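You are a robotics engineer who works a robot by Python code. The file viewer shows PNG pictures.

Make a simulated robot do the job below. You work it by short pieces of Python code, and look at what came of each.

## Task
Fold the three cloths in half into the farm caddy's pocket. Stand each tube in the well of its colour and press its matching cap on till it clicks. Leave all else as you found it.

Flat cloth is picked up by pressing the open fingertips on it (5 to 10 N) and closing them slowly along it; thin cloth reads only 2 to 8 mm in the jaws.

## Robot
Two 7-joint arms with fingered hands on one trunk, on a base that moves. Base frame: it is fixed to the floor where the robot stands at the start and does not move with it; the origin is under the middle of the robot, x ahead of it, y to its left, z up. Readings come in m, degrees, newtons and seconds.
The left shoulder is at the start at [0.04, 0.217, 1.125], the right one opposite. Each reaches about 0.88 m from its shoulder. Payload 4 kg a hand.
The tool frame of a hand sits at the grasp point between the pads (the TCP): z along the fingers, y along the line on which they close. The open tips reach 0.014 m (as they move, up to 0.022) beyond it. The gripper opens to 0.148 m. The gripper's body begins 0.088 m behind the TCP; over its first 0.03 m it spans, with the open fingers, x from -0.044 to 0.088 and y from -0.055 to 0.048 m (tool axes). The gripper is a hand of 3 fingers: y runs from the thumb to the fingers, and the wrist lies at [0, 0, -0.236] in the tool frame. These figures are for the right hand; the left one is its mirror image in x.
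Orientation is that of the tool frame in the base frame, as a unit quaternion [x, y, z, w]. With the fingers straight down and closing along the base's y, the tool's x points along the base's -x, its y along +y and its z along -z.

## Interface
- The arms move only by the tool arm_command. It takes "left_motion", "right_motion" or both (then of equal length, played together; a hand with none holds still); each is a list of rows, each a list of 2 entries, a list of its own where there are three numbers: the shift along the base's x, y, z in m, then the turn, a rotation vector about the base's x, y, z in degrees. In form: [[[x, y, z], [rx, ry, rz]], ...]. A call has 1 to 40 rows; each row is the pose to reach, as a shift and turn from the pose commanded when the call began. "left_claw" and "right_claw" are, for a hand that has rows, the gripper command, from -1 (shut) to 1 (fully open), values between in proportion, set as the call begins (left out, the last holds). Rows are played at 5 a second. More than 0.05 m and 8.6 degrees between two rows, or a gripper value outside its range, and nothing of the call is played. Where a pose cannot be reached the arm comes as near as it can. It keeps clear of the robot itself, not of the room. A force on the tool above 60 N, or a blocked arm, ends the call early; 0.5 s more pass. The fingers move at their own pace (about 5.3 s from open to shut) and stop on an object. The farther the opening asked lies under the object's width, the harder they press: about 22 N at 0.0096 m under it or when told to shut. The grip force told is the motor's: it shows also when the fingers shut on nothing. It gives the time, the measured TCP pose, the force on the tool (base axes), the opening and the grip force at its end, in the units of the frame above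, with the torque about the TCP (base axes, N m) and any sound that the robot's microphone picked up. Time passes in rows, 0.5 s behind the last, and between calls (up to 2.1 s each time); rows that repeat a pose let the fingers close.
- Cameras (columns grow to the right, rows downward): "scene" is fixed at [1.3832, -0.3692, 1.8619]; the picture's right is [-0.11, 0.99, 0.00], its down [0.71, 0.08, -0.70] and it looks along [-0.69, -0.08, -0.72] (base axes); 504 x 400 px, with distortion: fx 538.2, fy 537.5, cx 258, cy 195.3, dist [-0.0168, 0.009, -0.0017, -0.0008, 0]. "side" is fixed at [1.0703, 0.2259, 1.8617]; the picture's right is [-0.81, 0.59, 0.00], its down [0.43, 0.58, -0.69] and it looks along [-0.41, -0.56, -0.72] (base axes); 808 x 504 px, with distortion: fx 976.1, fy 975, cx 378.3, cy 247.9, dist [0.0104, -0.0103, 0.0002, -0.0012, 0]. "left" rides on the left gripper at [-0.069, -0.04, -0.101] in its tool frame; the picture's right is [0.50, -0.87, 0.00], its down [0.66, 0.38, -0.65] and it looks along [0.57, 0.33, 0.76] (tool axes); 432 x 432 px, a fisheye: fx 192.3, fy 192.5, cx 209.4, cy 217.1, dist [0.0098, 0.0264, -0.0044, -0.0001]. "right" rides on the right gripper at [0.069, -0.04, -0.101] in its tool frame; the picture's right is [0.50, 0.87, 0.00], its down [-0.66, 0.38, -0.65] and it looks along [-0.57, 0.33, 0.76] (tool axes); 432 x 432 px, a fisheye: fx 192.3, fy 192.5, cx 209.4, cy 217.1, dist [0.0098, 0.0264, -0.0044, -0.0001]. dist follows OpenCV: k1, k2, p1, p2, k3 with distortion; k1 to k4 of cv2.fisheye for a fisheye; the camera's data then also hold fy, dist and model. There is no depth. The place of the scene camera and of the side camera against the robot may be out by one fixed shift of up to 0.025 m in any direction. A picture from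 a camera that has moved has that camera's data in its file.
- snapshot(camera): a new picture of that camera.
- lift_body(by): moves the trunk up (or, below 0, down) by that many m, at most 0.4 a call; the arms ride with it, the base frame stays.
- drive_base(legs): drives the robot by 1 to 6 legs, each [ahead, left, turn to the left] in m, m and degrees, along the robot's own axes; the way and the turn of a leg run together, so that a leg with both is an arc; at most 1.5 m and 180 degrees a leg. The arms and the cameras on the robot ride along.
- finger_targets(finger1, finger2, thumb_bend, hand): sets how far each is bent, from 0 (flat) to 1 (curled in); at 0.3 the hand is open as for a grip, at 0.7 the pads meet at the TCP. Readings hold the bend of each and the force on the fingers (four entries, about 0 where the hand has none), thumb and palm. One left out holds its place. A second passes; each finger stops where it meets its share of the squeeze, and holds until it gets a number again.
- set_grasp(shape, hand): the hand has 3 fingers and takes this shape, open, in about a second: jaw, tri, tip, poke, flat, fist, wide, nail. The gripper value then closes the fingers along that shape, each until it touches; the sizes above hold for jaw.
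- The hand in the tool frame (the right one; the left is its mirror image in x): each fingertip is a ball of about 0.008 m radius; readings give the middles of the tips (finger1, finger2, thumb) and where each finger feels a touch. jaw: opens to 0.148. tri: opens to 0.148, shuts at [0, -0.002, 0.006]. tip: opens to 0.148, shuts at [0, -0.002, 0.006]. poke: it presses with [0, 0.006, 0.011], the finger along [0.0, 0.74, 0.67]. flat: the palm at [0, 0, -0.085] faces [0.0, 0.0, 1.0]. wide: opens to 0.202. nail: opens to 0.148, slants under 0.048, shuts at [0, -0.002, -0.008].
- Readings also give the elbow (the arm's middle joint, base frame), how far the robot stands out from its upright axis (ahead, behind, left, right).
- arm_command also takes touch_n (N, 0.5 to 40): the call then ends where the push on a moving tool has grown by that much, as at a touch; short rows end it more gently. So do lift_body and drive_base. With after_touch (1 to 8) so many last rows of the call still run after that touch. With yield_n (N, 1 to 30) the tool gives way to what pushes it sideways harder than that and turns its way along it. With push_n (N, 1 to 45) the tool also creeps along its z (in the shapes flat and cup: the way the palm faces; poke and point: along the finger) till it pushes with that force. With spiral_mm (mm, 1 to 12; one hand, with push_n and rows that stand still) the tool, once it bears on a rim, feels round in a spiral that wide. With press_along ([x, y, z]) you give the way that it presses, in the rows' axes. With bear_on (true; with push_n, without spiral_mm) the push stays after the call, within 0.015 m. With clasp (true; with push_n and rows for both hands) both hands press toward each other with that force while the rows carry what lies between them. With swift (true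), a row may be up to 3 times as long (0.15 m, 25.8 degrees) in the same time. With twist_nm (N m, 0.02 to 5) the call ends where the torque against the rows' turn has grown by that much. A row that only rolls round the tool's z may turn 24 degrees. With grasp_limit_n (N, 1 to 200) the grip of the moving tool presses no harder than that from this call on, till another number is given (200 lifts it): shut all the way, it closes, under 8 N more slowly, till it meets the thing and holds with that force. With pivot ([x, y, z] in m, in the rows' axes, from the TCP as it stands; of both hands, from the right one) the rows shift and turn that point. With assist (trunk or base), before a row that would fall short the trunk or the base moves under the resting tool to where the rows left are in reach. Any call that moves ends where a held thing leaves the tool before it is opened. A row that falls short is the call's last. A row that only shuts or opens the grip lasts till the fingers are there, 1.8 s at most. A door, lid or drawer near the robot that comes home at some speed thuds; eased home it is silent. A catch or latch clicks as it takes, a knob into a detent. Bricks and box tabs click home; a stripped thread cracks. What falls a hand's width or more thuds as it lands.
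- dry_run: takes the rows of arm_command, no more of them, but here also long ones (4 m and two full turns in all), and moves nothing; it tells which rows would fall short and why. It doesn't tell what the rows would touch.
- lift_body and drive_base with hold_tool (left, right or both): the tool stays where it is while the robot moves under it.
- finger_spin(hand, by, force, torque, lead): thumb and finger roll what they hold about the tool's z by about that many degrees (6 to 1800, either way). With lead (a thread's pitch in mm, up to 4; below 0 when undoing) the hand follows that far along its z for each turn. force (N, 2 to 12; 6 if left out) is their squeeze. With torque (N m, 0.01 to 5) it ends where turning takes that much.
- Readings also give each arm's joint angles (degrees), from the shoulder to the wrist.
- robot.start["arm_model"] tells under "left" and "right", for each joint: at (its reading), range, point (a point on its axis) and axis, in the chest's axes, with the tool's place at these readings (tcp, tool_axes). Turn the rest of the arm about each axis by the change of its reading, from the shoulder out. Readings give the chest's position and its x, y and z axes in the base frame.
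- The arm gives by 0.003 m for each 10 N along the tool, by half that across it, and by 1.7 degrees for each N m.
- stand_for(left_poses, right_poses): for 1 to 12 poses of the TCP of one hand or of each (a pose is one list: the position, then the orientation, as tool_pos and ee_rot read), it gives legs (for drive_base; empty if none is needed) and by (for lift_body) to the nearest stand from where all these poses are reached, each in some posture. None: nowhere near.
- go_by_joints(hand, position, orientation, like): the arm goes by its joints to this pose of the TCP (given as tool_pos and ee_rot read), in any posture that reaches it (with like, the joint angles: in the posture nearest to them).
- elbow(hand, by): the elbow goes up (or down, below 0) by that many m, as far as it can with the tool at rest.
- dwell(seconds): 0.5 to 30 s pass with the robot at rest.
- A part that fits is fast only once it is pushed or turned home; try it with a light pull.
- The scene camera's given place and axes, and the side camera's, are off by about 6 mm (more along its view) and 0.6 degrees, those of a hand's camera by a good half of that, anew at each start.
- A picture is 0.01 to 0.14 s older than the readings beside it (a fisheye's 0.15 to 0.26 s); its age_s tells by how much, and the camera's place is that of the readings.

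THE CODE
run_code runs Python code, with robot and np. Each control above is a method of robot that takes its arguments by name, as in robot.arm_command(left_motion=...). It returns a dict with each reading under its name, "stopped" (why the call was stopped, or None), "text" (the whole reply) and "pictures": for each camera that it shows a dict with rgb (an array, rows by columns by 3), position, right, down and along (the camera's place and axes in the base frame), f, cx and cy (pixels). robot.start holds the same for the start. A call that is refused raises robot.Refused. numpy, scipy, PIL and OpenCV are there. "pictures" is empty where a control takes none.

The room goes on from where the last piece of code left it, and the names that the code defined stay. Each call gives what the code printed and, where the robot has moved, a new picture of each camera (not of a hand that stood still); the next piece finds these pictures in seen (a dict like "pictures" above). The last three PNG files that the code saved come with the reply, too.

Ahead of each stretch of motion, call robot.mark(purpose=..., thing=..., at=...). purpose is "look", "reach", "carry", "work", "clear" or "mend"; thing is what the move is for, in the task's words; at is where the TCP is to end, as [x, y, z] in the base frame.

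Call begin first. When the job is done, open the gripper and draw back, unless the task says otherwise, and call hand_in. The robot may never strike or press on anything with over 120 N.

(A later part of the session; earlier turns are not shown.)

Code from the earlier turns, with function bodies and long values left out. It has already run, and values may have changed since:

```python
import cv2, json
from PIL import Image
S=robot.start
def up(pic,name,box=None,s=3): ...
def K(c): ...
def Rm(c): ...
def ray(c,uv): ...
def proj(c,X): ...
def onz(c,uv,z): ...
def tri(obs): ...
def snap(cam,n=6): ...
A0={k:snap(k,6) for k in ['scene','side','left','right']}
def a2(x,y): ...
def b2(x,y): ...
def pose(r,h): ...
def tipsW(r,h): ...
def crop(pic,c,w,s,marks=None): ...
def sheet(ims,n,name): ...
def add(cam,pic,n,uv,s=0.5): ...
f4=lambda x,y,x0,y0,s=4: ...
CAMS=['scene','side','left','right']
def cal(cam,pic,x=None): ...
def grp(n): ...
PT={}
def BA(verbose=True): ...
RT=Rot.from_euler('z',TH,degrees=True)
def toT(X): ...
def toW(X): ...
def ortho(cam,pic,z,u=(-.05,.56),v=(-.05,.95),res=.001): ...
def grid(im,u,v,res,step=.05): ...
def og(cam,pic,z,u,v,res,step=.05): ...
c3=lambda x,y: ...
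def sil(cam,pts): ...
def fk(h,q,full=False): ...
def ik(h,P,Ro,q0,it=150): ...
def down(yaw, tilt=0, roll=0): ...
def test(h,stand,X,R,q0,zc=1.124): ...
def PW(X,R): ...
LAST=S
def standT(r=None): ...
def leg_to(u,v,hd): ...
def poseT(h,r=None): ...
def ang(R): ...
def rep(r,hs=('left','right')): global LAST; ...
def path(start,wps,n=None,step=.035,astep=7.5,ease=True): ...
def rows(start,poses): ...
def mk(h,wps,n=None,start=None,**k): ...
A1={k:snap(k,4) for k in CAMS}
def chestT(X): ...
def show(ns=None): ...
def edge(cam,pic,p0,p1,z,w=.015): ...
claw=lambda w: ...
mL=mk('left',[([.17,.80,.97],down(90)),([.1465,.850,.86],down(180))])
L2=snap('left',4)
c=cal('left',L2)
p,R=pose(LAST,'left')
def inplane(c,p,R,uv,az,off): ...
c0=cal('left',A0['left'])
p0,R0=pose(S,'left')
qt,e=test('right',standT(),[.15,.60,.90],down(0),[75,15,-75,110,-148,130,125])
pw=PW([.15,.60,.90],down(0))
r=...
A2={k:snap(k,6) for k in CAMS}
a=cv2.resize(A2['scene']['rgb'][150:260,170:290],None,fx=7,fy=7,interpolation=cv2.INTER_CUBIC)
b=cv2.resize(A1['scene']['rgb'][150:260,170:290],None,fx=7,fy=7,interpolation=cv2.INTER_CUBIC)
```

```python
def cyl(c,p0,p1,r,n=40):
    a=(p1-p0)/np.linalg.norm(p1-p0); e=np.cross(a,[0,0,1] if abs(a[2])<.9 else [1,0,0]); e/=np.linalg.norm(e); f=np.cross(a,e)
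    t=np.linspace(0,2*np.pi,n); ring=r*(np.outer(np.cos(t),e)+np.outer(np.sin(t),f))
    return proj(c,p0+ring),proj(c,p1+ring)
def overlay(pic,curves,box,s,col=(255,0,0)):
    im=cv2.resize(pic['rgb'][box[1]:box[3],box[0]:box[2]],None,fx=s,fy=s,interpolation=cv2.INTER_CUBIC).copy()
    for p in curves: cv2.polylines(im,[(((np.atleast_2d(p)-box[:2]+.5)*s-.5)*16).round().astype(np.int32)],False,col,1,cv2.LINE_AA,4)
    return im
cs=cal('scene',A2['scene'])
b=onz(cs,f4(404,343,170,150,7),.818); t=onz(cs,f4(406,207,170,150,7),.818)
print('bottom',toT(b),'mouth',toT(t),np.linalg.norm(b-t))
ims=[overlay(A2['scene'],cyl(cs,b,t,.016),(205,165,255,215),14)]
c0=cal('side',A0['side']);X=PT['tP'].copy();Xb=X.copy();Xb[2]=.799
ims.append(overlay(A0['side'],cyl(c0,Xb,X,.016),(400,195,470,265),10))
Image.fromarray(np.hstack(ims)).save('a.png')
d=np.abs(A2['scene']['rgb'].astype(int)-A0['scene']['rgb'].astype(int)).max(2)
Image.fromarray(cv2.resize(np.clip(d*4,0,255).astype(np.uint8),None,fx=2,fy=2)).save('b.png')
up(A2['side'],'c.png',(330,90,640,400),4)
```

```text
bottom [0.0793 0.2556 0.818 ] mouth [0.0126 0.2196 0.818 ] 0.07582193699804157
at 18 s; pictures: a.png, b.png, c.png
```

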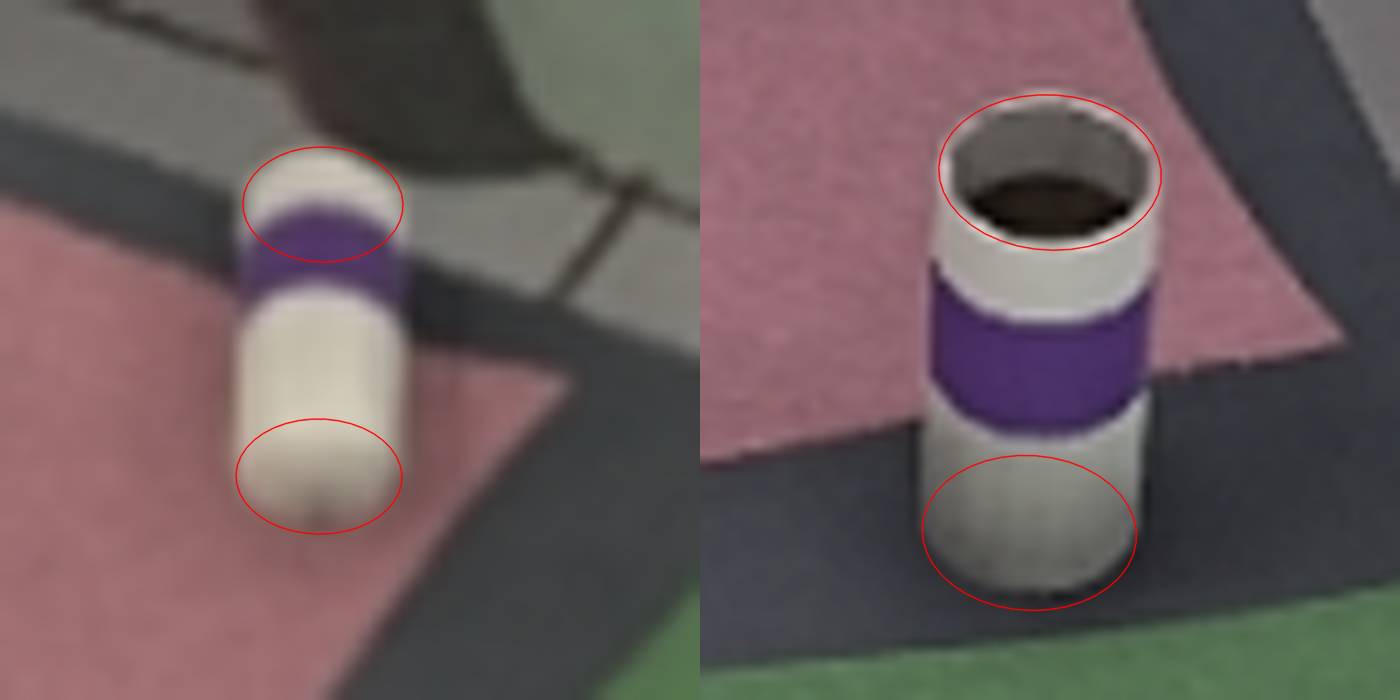

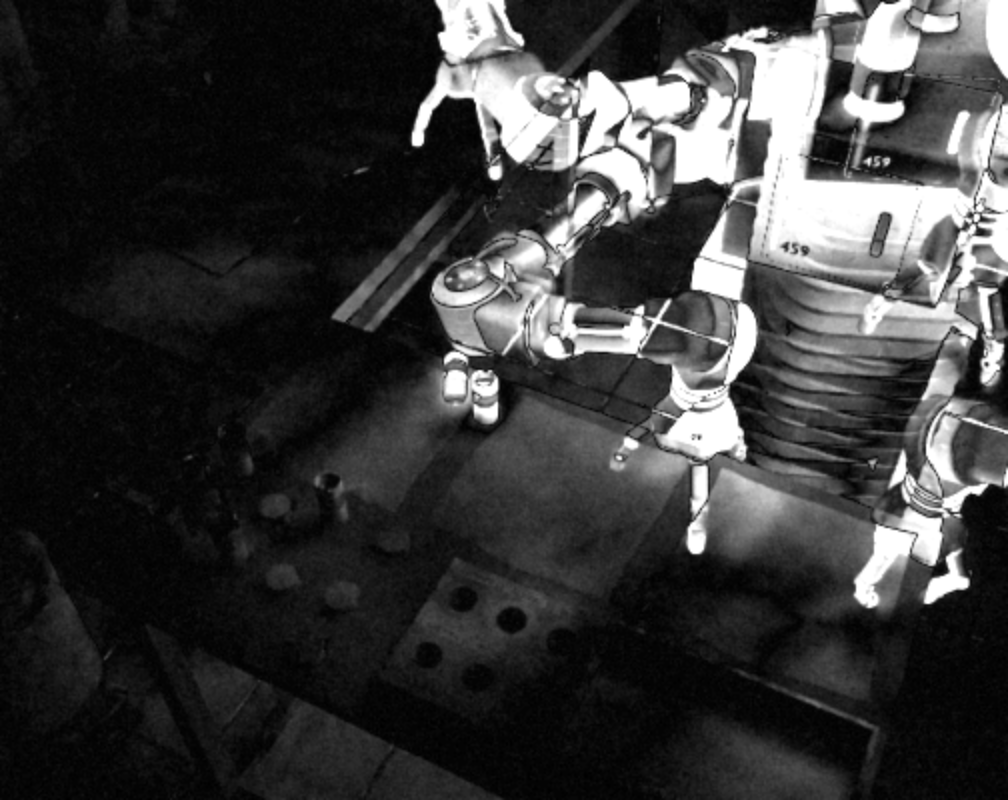

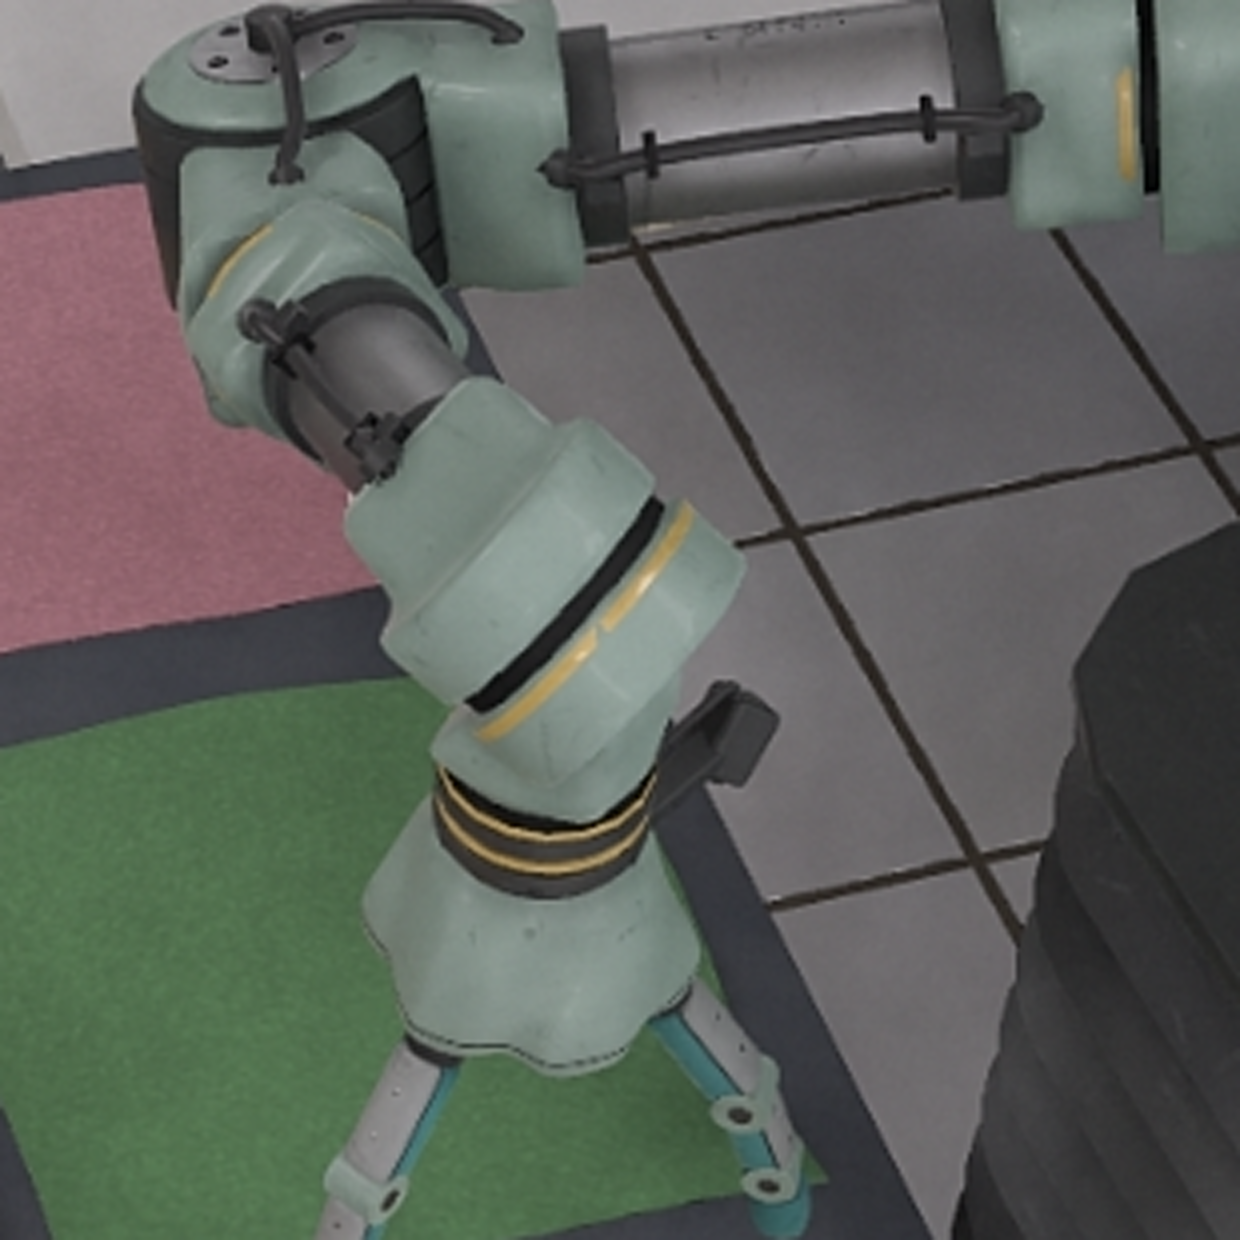

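```python
def both(wl,wr,n=None,hold=0,**k):
    sl,sr=poseT('left'),poseT('right')
    if n is None: n=max(len(path(sl,wl,**k)),len(path(sr,wr,**k)))
    a,b=mk('left',wl,n,**k),mk('right',wr,n,**k)
    return dict(left_motion=a+[a[-1]]*hold,right_motion=b+[b[-1]]*hold)
Z=[[0,0,0],[0,0,0]]
robot.mark(purpose='reach',thing='beige cloth',at=list(toW([.150,.626,.816])))
m=both([([.1465,.850,.826],down(180))],[([.150,.622,.86],down(0)),([.150,.626,.826],down(0))],n=16)
r=rep(robot.arm_command(**m,right_claw=claw(.056)))
print(r['right_fingertips'])
r=rep(robot.arm_command(left_motion=[Z]*6,right_motion=[Z]*6,push_n=7))
print(r['text'][:300])
```

```text
t 22.4 stopped None stand [-0.261  0.661  2.242] chest z 1.1239 []
  left [0.1461 0.8493 0.8262] [180.    0.2   0.2] F [ 0.2 -0.2  0.4] w 0.0546 g 0.0 ff [0.1, 0.0, 0.1, 0.0, 0.0, 0.0] q [68, 42, -74, 122, -147, 124, 122] el [0.04 1.11 1.02]
  right [0.1495 0.6255 0.8264] [ 0.1 -0.   0.1] F [0.5 0.8 0.5] w 0.0569 g 0.0 ff [0.0, 0.0, 0.1, 0.1, 0.1, 0.0] q [72, 22, -79, 115, -148, 125, 139] el [0.13 0.35 1.02]
[[0.0311, 0.0166, 0.0063], [-0.031, 0.0177, 0.006], [-0.0001, -0.0365, 0.0055]]
t 24.3 stopped None stand [-0.261  0.661  2.242] chest z 1.124 []
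  left [0.1468 0.8477 0.8145] [180.    0.2  -0.1] F [-0.2 -0.3  7.8] w 0.0562 g 0.1 ff [0.0, 0.1, 0.1, 0.0, 0.4, 0.0] q [67, 41, -74, 121, -148, 122, 122] el [0.04 1.11 1.02]
  right [0.1494 0.626  0.8157] [ 0.1 -0.   0.2] F [0.9 0.8 2.5] w 0.0569 g 0.1 ff [0.0, 0.1, 0.0, 0.0, 0.0, 0.0] q [71, 22, -80, 114, -149, 124, 139] el [0.13 0.35 1.01]
time_s: 24.3
left_tool_pos: [0.6665, -0.0562, 0.8145]
left_ee_rot: [0.984, -0.175, 0.002, 0.001]
left_ft_force: [-0.3, -0.2, 7.8]
left_mean force: [-0.17, -0.3, 3.0]
left_moment: [0.03, 0.05, 0.02]
left_width: 0.0562
left_gripper_force: 0.1
left_shape: jaw
left_bend: [0.55, 0.55, 0.55]
left_finger f
at 24 s; pictures: scene, right, left, side
```

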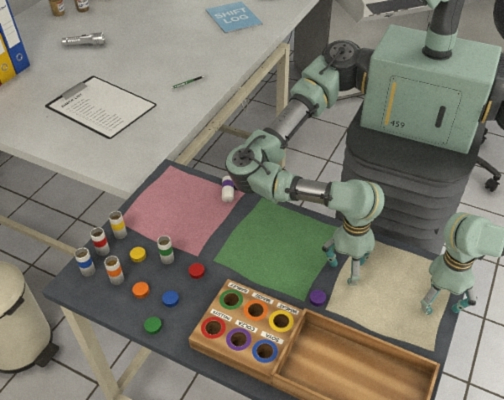

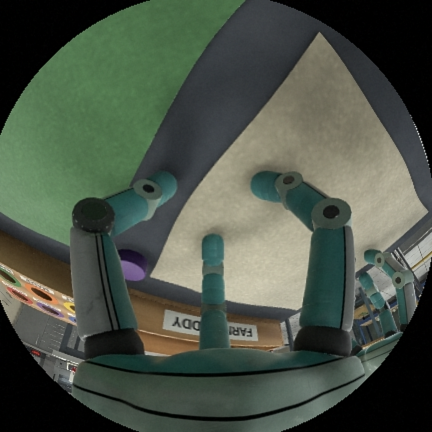

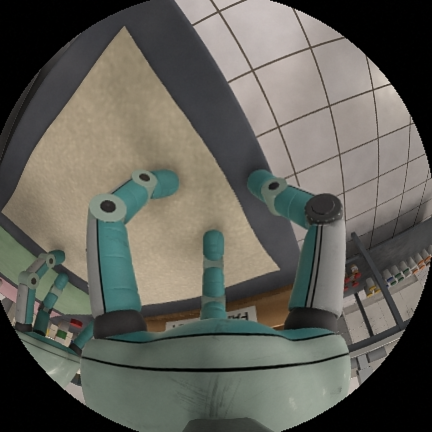

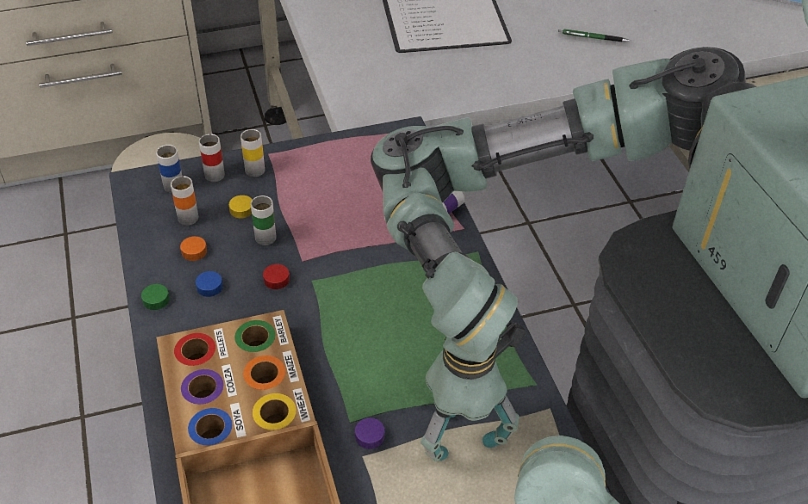

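```python
def tr(du=0,dv=0,dz=0): return [RT.apply([du,dv,dz]).tolist(),[0,0,0]]
robot.mark(purpose='work',thing='beige cloth',at=list(toW([.150,.640,.815])))
s=list(np.arange(1,11)/10)+[1,1,1]
r=rep(robot.arm_command(left_motion=[tr(0,-.013*k,0) for k in s],right_motion=[tr(0,.013*k,-.0016) for k in s],left_claw=-1,right_claw=-1,push_n=7))
print(r['left_fingertips'],r['right_fingertips'])
def hands(name='a.png',box=(90,100,340,330),s=3):
    L,R_=snap('left',2),snap('right',2)
    Image.fromarray(np.hstack([overlay(L,[],box,s),overlay(R_,[],box,s)])).save(name); return L,R_
hands()
up(r['pictures']['scene'],'b.png',(300,200,504,370),6)
```

```text
t 27.6 stopped None stand [-0.261  0.661  2.242] chest z 1.124 []
  left [0.1465 0.8354 0.8122] [180.    0.2   0.2] F [ 0.  -0.1  0.1] w 0.0023 g 22.2 ff [0.1, 0.1, 0.0, 0.0, 0.1, 0.0] q [67, 39, -75, 121, -148, 123, 123] el [0.05 1.09 1.01]
  right [0.1494 0.6392 0.8127] [ 0.1 -0.   0.2] F [-1.   0.1 10.1] w 0.0129 g 22.0 ff [0.1, 0.0, 0.1, 0.0, 0.0, 0.0] q [70, 19, -80, 113, -149, 124, 139] el [0.13 0.36 1.01]
[[-0.0064, -0.0008, -0.0018], [0.0057, -0.0003, -0.0021], [0.0003, 0.0211, -0.0084]] [[0.006, 0.007, 0.0013], [-0.0123, 0.007, 0.002], [0.0002, -0.003, 0.0029]]
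Traceback (most recent call last):
  File "code15", line 11, in <module>
    up(r['pictures']['scene'],'b.png',(300,200,504,370),6)
       ~~~~~~~~~~~~~^^^^^^^^^
KeyError: 'scene'
at 28 s; pictures: scene, right, left, side, a.png
```

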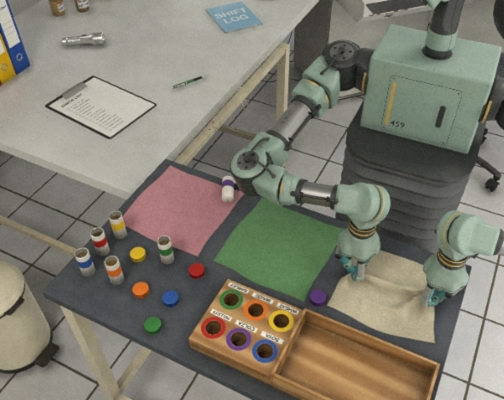

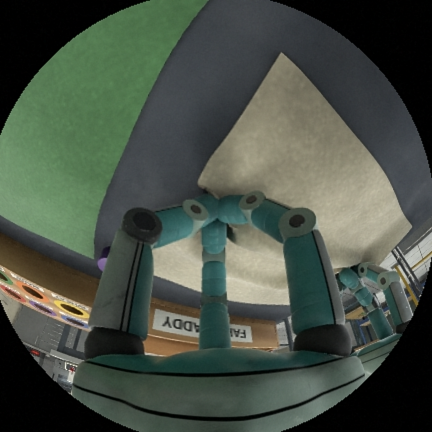

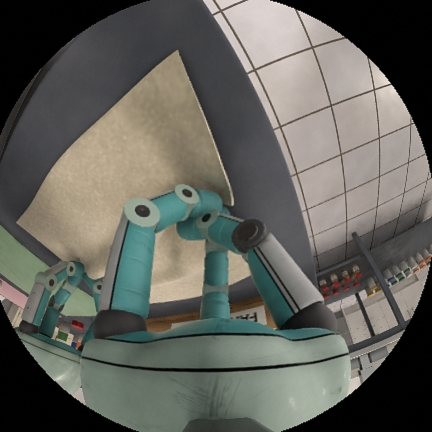

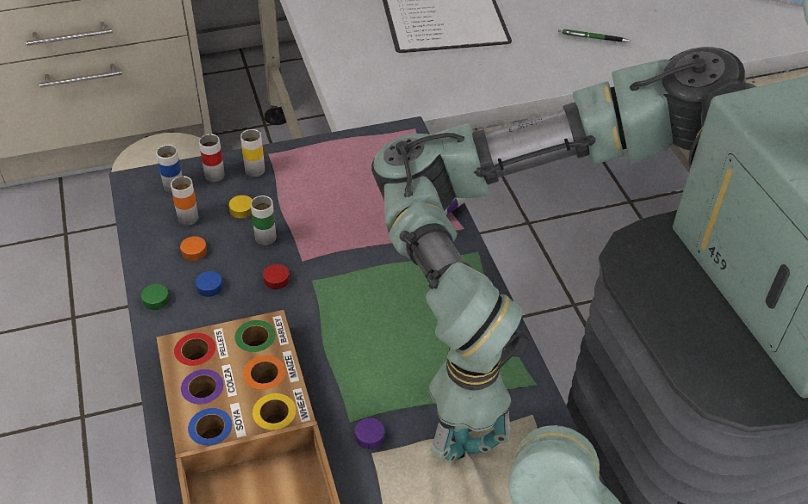

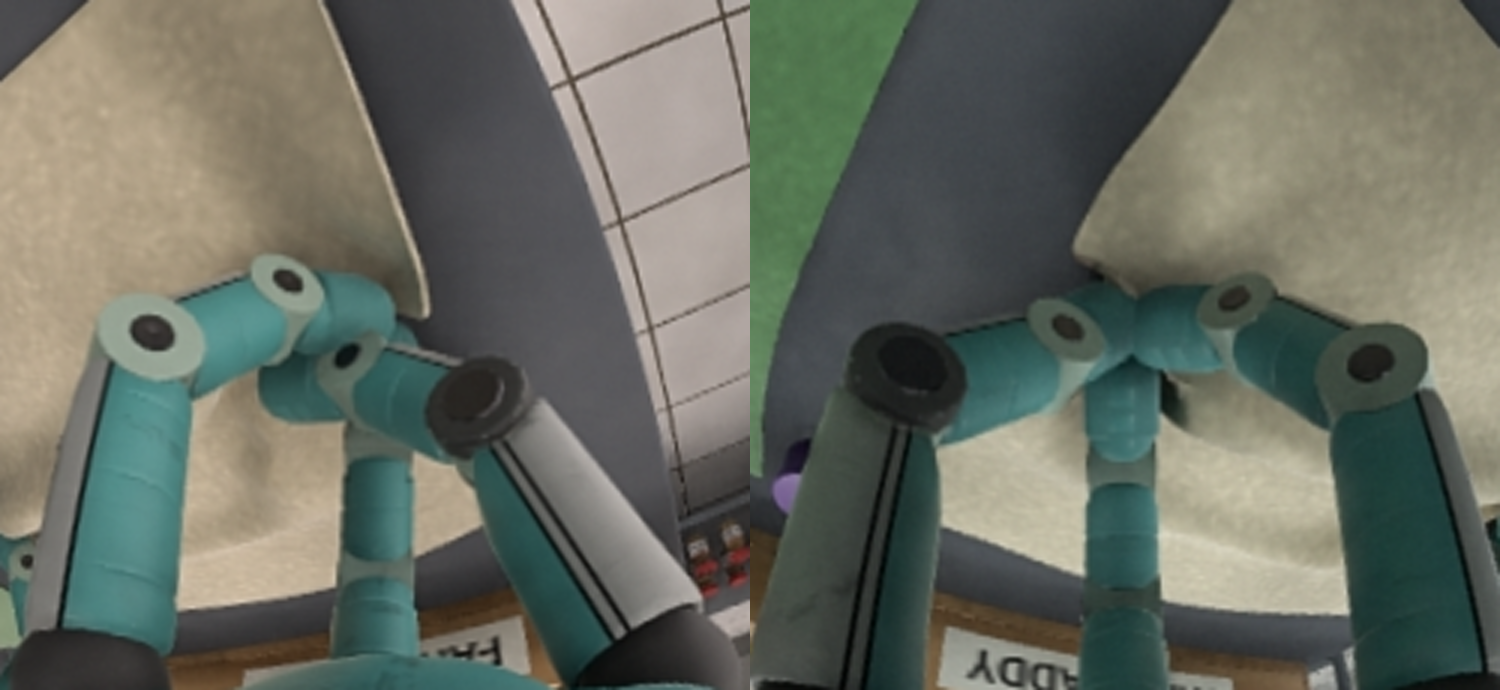

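```python
B={k:snap(k,4) for k in CAMS}
up(B['scene'],'a.png',(310,220,490,360),8)
up(B['side'],'b.png',(350,390,570,504),6)
Image.fromarray(np.hstack([overlay(B['left'],[],(0,220,130,340),6),overlay(B['right'],[],(300,220,430,340),6)])).save('c.png')
print(LAST['text'])
```

```text
time_s: 27.6
left_tool_pos: [0.662, -0.0677, 0.8122]
left_ee_rot: [0.985, -0.175, 0.002, -0.001]
left_ft_force: [0.0, -0.1, 0.1]
left_mean force: [0.06, 1.6, 2.74]
left_moment: [0.02, 0.01, 0.01]
left_width: 0.0023
left_gripper_force: 22.2
left_shape: jaw
left_bend: [0.74, 0.74, 1.0]
left_finger forces: [0.1, 0.1, 0.0, 0.0, 0.1, 0.0]
left_fingertips: [[-0.0064, -0.0008, -0.0018], [0.0057, -0.0003, -0.0021], [0.0003, 0.0211, -0.0084]]
left_joint angles: [66.9, 39.2, -74.6, 120.7, -148.4, 123.2, 122.9]
left_elbow: [0.657, 0.21, 1.014]
right_tool_pos: [0.5972, -0.2529, 0.8127]
right_ee_rot: [0.174, 0.985, 0.002, 0.0]
right_ft_force: [-0.9, 0.4, 10.1]
right_mean force: [-0.42, 0.92, 5.24]
right_moment: [-0.15, 0.12, 0.0]
right_width: 0.0129
right_gripper_force: 22.0
right_shape: jaw
right_bend: [0.71, 0.69, 0.72]
right_finger forces: [0.1, 0.0, 0.1, 0.0, 0.0, 0.0]
right_fingertips: [[0.006, 0.007, 0.0013], [-0.0123, 0.007, 0.002], [0.0002, -0.003, 0.0029]]
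right_joint angles: [70.5, 19.4, -80.1, 112.8, -149.3, 123.9, 139.2]
right_elbow: [0.483, -0.506, 1.011]
left joints allow a turn about the tool's z of: [330.0, -60.0]
right joints allow a turn about the tool's z of: [40.0, -340.0]
trunk travel left (down, up): [-0.295, 0.211]
robot x, y, heading: [0.219, -0.0913, -17.9]
stands out: [0.47, 0.28, 0.5, 0.37]
chest position: [0.2248, -0.0964, 1.124]
chest axes: [[0.9511, -0.3088, -0.0035], [0.3088, 0.9511, -0.0006], [0.0035, -0.0005, 1.0]]
at 29 s; pictures: a.png, b.png, c.png
```

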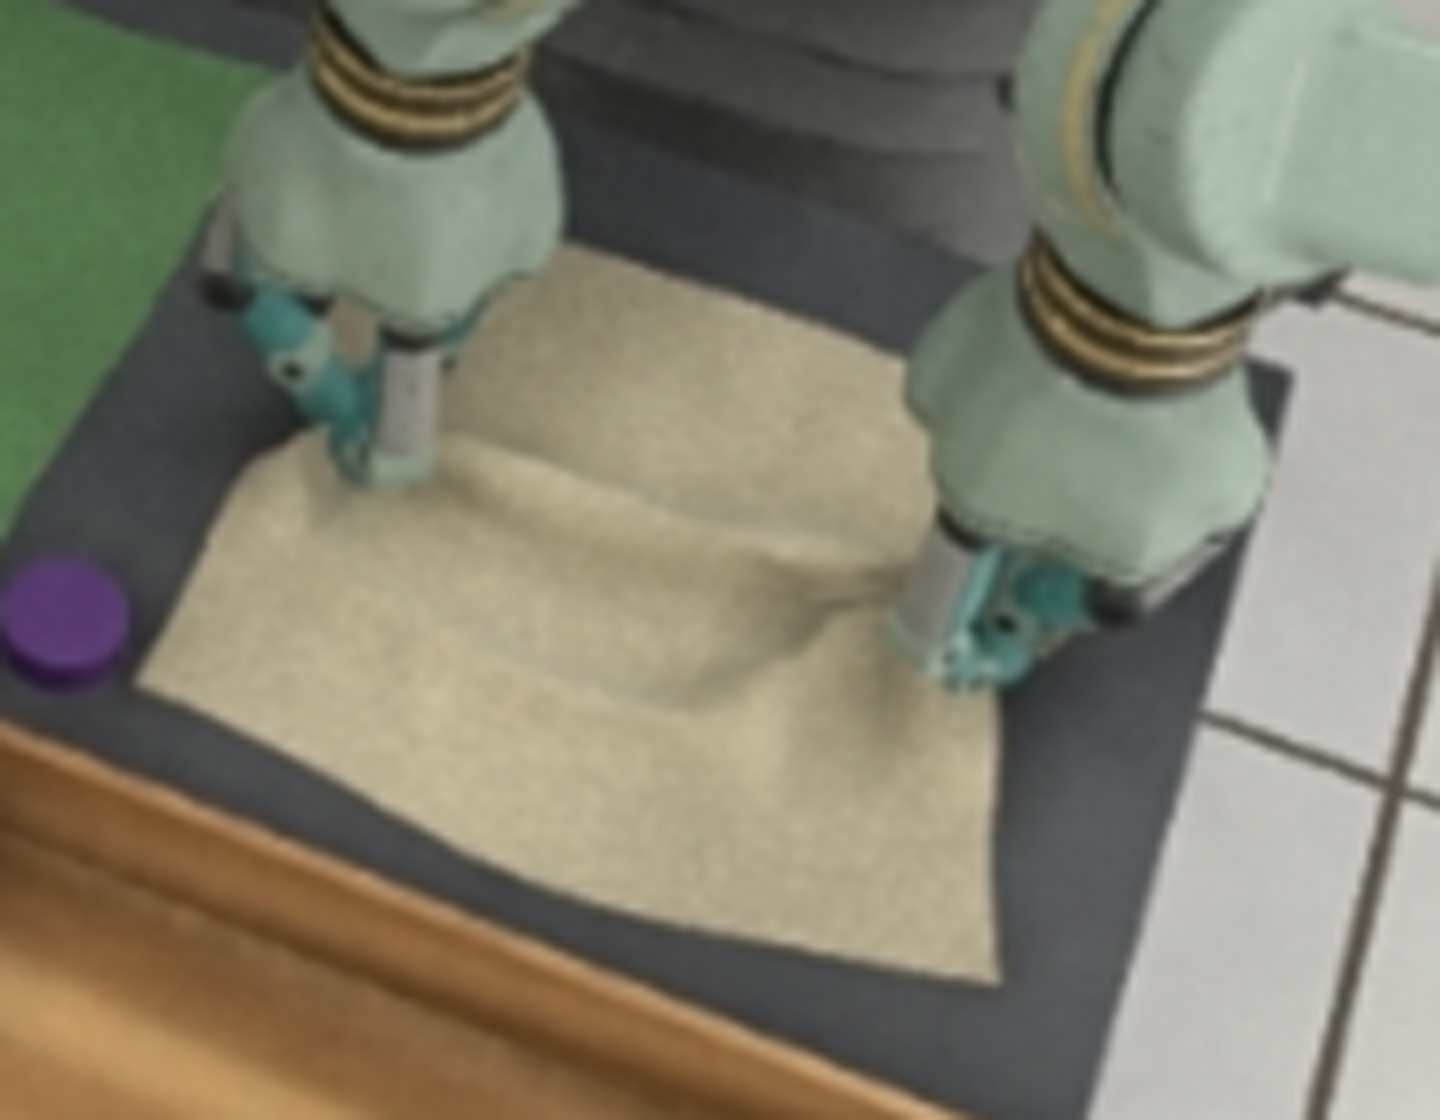

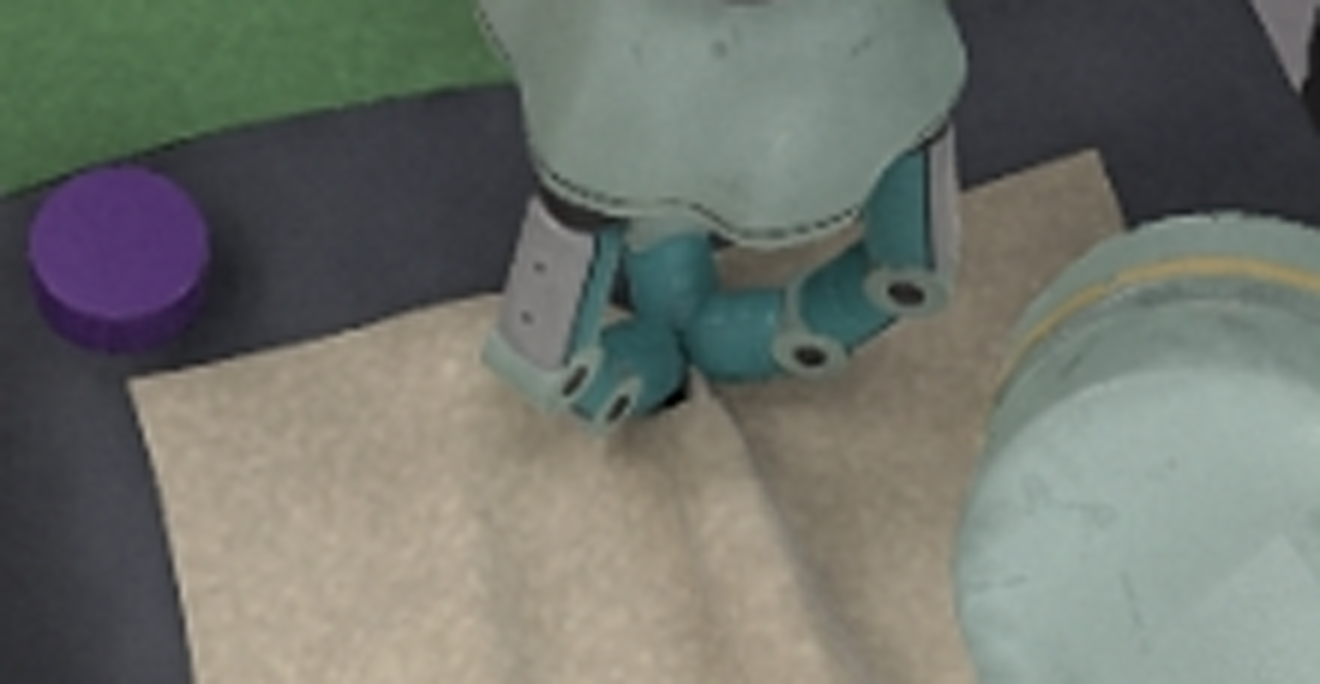

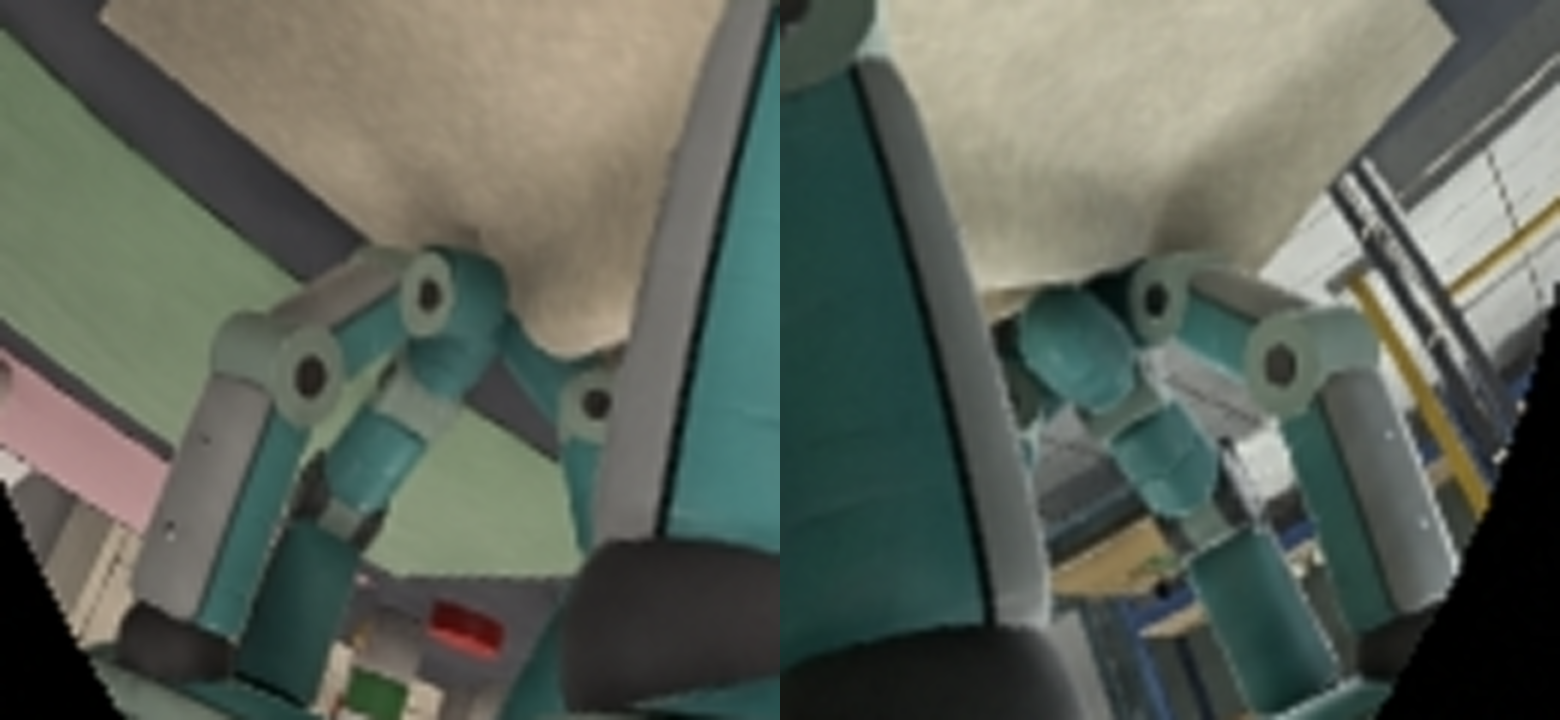

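```python
robot.mark(purpose='work',thing='beige cloth',at=list(toW([.150,.640,.855])))
zs=[.003,.008,.015,.024,.033,.04]
r=rep(robot.arm_command(left_motion=[tr(dz=z) for z in zs],right_motion=[tr(dz=z) for z in zs]))
print(r['left_fingertips'],r['right_fingertips'])
hands()
up(snap('scene',3),'b.png',(310,200,490,360),7)
```

```text
t 30.4 stopped None stand [-0.261  0.661  2.242] chest z 1.1239 []
  left [0.1458 0.8357 0.8521] [180.    0.2   0.2] F [0.1 0.5 0.3] w 0.002 g 22.4 ff [0.0, 0.0, 0.1, 0.0, 0.1, 0.0] q [72, 39, -73, 122, -145, 127, 122] el [0.05 1.1  1.04]
  right [0.1496 0.6389 0.8478] [ 0.1 -0.   0.1] F [ 0.3  0.5 -0.1] w 0.0113 g 21.9 ff [0.0, 0.0, 0.0, 0.0, 0.0, 0.0] q [74, 19, -78, 114, -146, 127, 139] el [0.14 0.36 1.03]
[[-0.0054, -0.0028, -0.0019], [0.0048, -0.0022, -0.0022], [0.0, 0.0195, -0.0078]] [[0.0049, 0.0073, 0.0022], [-0.0107, 0.0072, 0.0014], [0.0002, -0.003, 0.0029]]
at 31 s; pictures: scene, right, left, side, a.png, b.png
```

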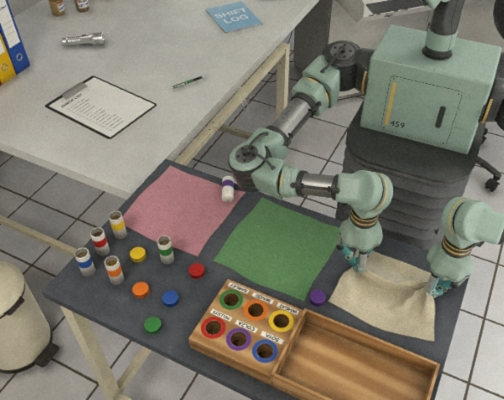

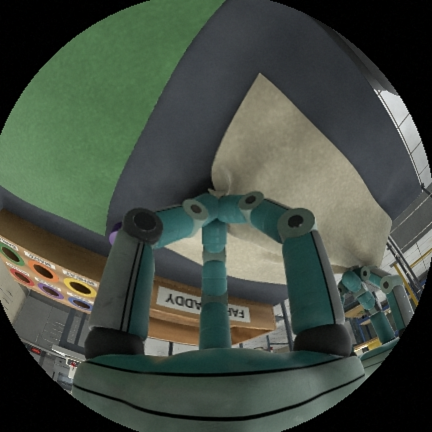

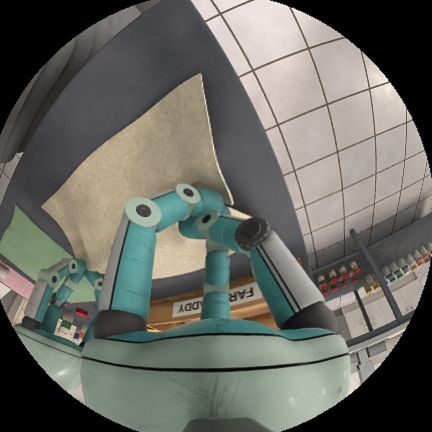

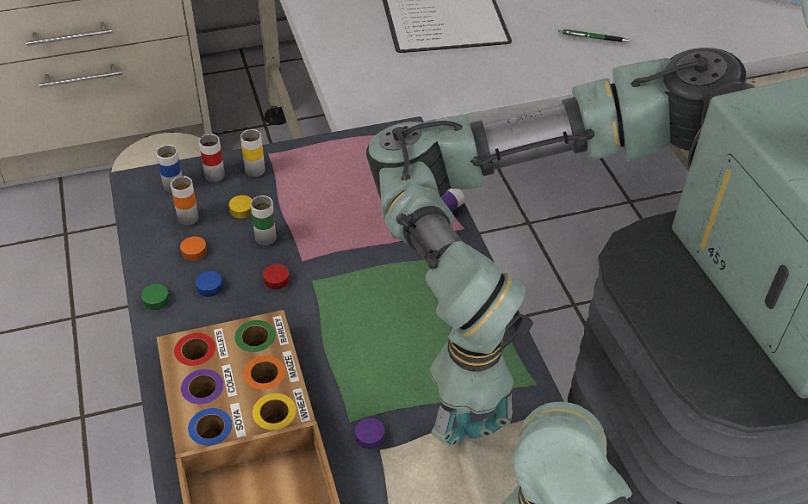

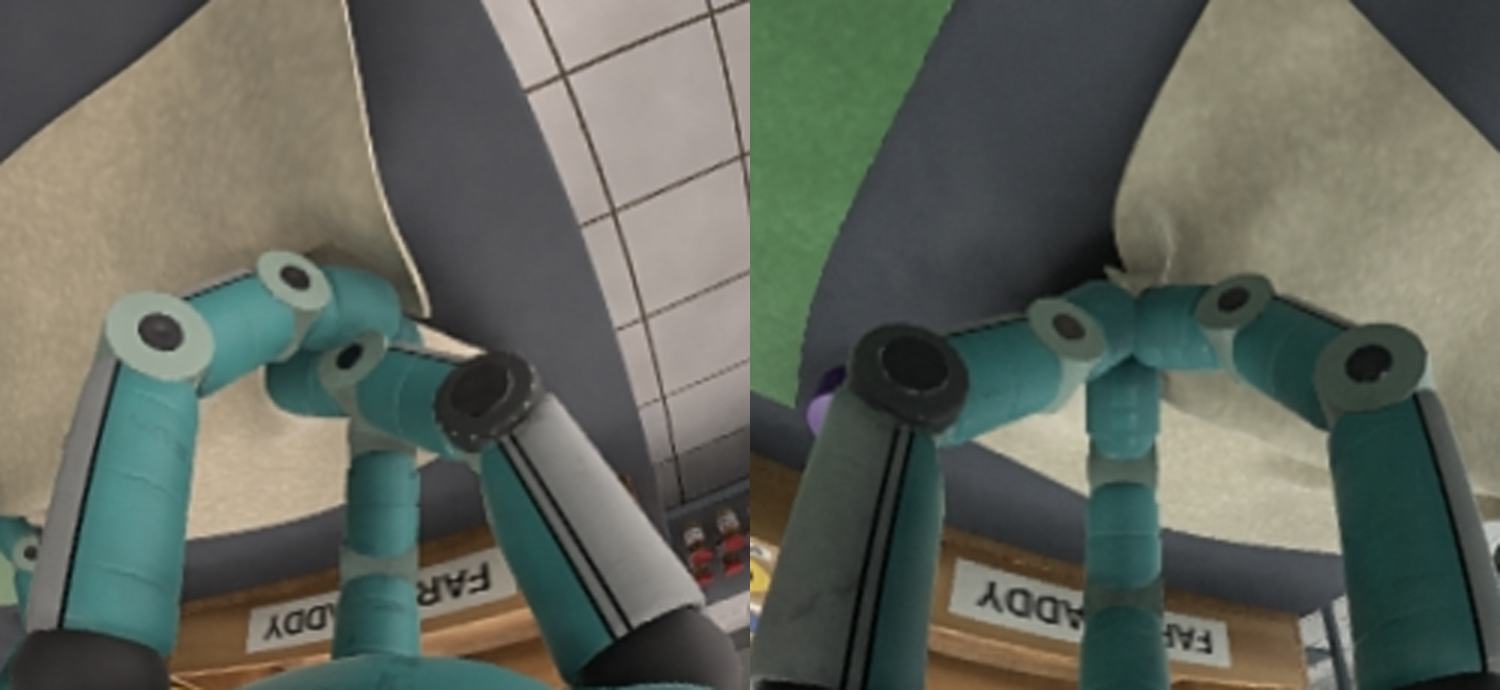

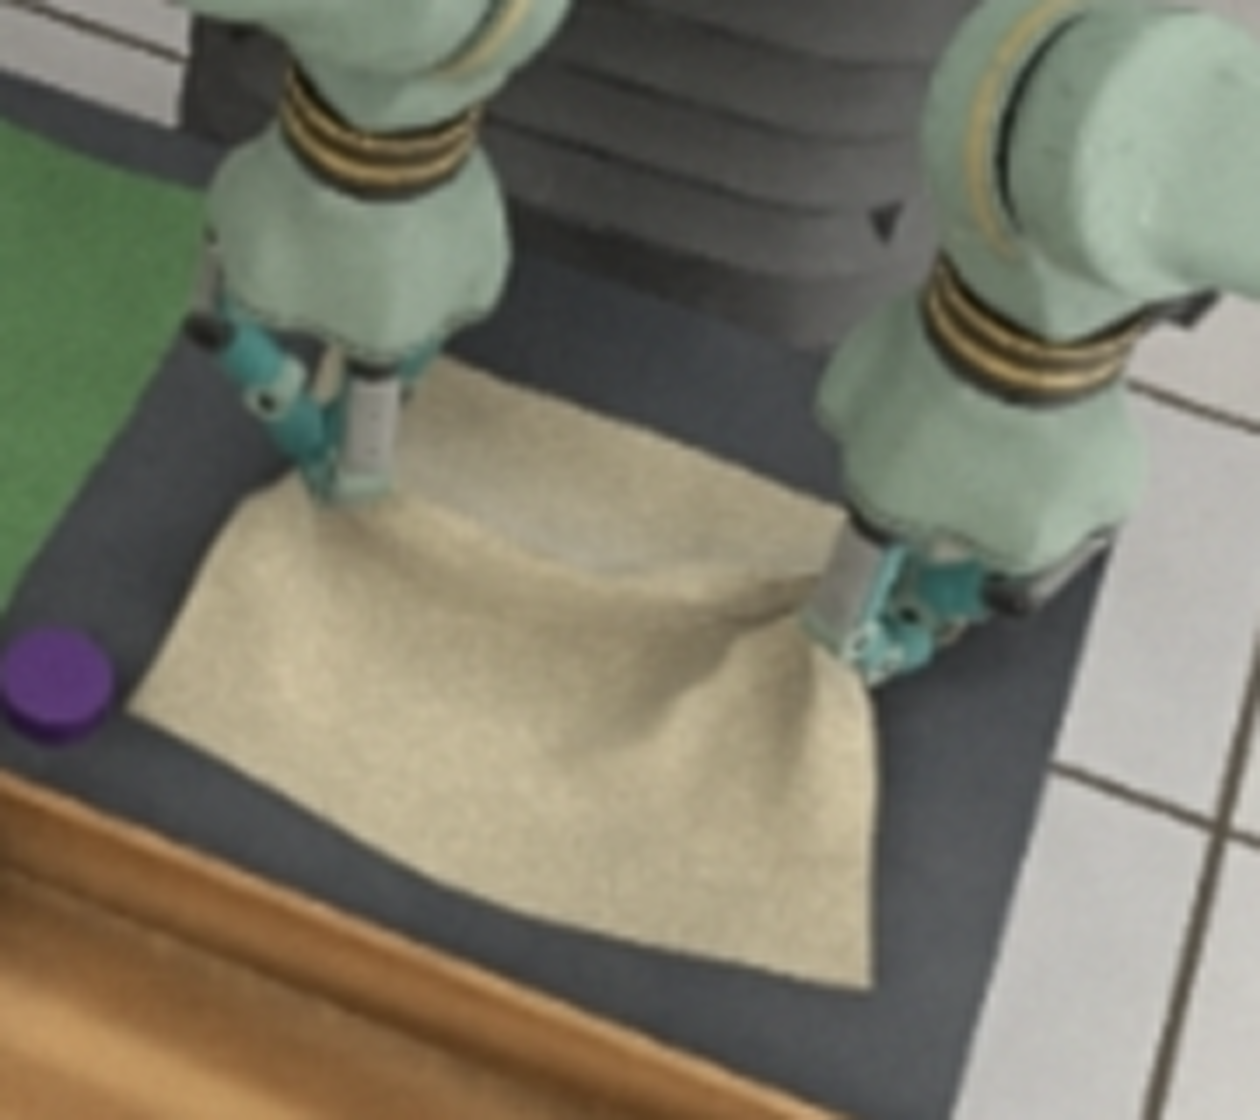

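```python
robot.mark(purpose='work',thing='beige cloth',at=list(toW([.25,.63,.985])))
m=both([([.155,.834,.93],down(180,3)),([.25,.828,.985],down(180,12))],[([.157,.636,.93],down(0,3)),([.25,.628,.985],down(0,12))],step=.02)
r=rep(robot.arm_command(**m))
B={k:snap(k,3) for k in CAMS}
up(B['scene'],'a.png',(290,170,504,390),6)
up(B['side'],'b.png',(230,330,570,504),4)
Image.fromarray(np.hstack([overlay(B['left'],[],(0,40,432,380),2),overlay(B['right'],[],(0,40,432,380),2)])).save('c.png')
```

```text
t 33.0 stopped stopped in row 6 (left hand): the held thing left the tool; the commanded pose is now the measured one stand [-0.261  0.661  2.242] chest z 1.1239 []
  left [0.1574 0.8337 0.9335] [-179.9    3.4    0.1] F [-0.3  0.2 -0.5] w 0.002 g 21.8 ff [0.0, 0.0, 0.1, 0.0, 0.0, 0.0] q [82, 38, -70, 122, -140, 133, 121] el [0.07 1.09 1.09]
  right [0.1576 0.6359 0.932 ] [-0.1  3.2 -0.4] F [ 0.1  0.5 -0.5] w 0.0105 g 21.2 ff [0.0, 0.0, 0.0, 0.0, 0.0, 0.0] q [85, 19, -75, 115, -141, 133, 138] el [0.15 0.37 1.1 ]
at 34 s; pictures: scene, right, left, side, a.png, b.png, c.png
```

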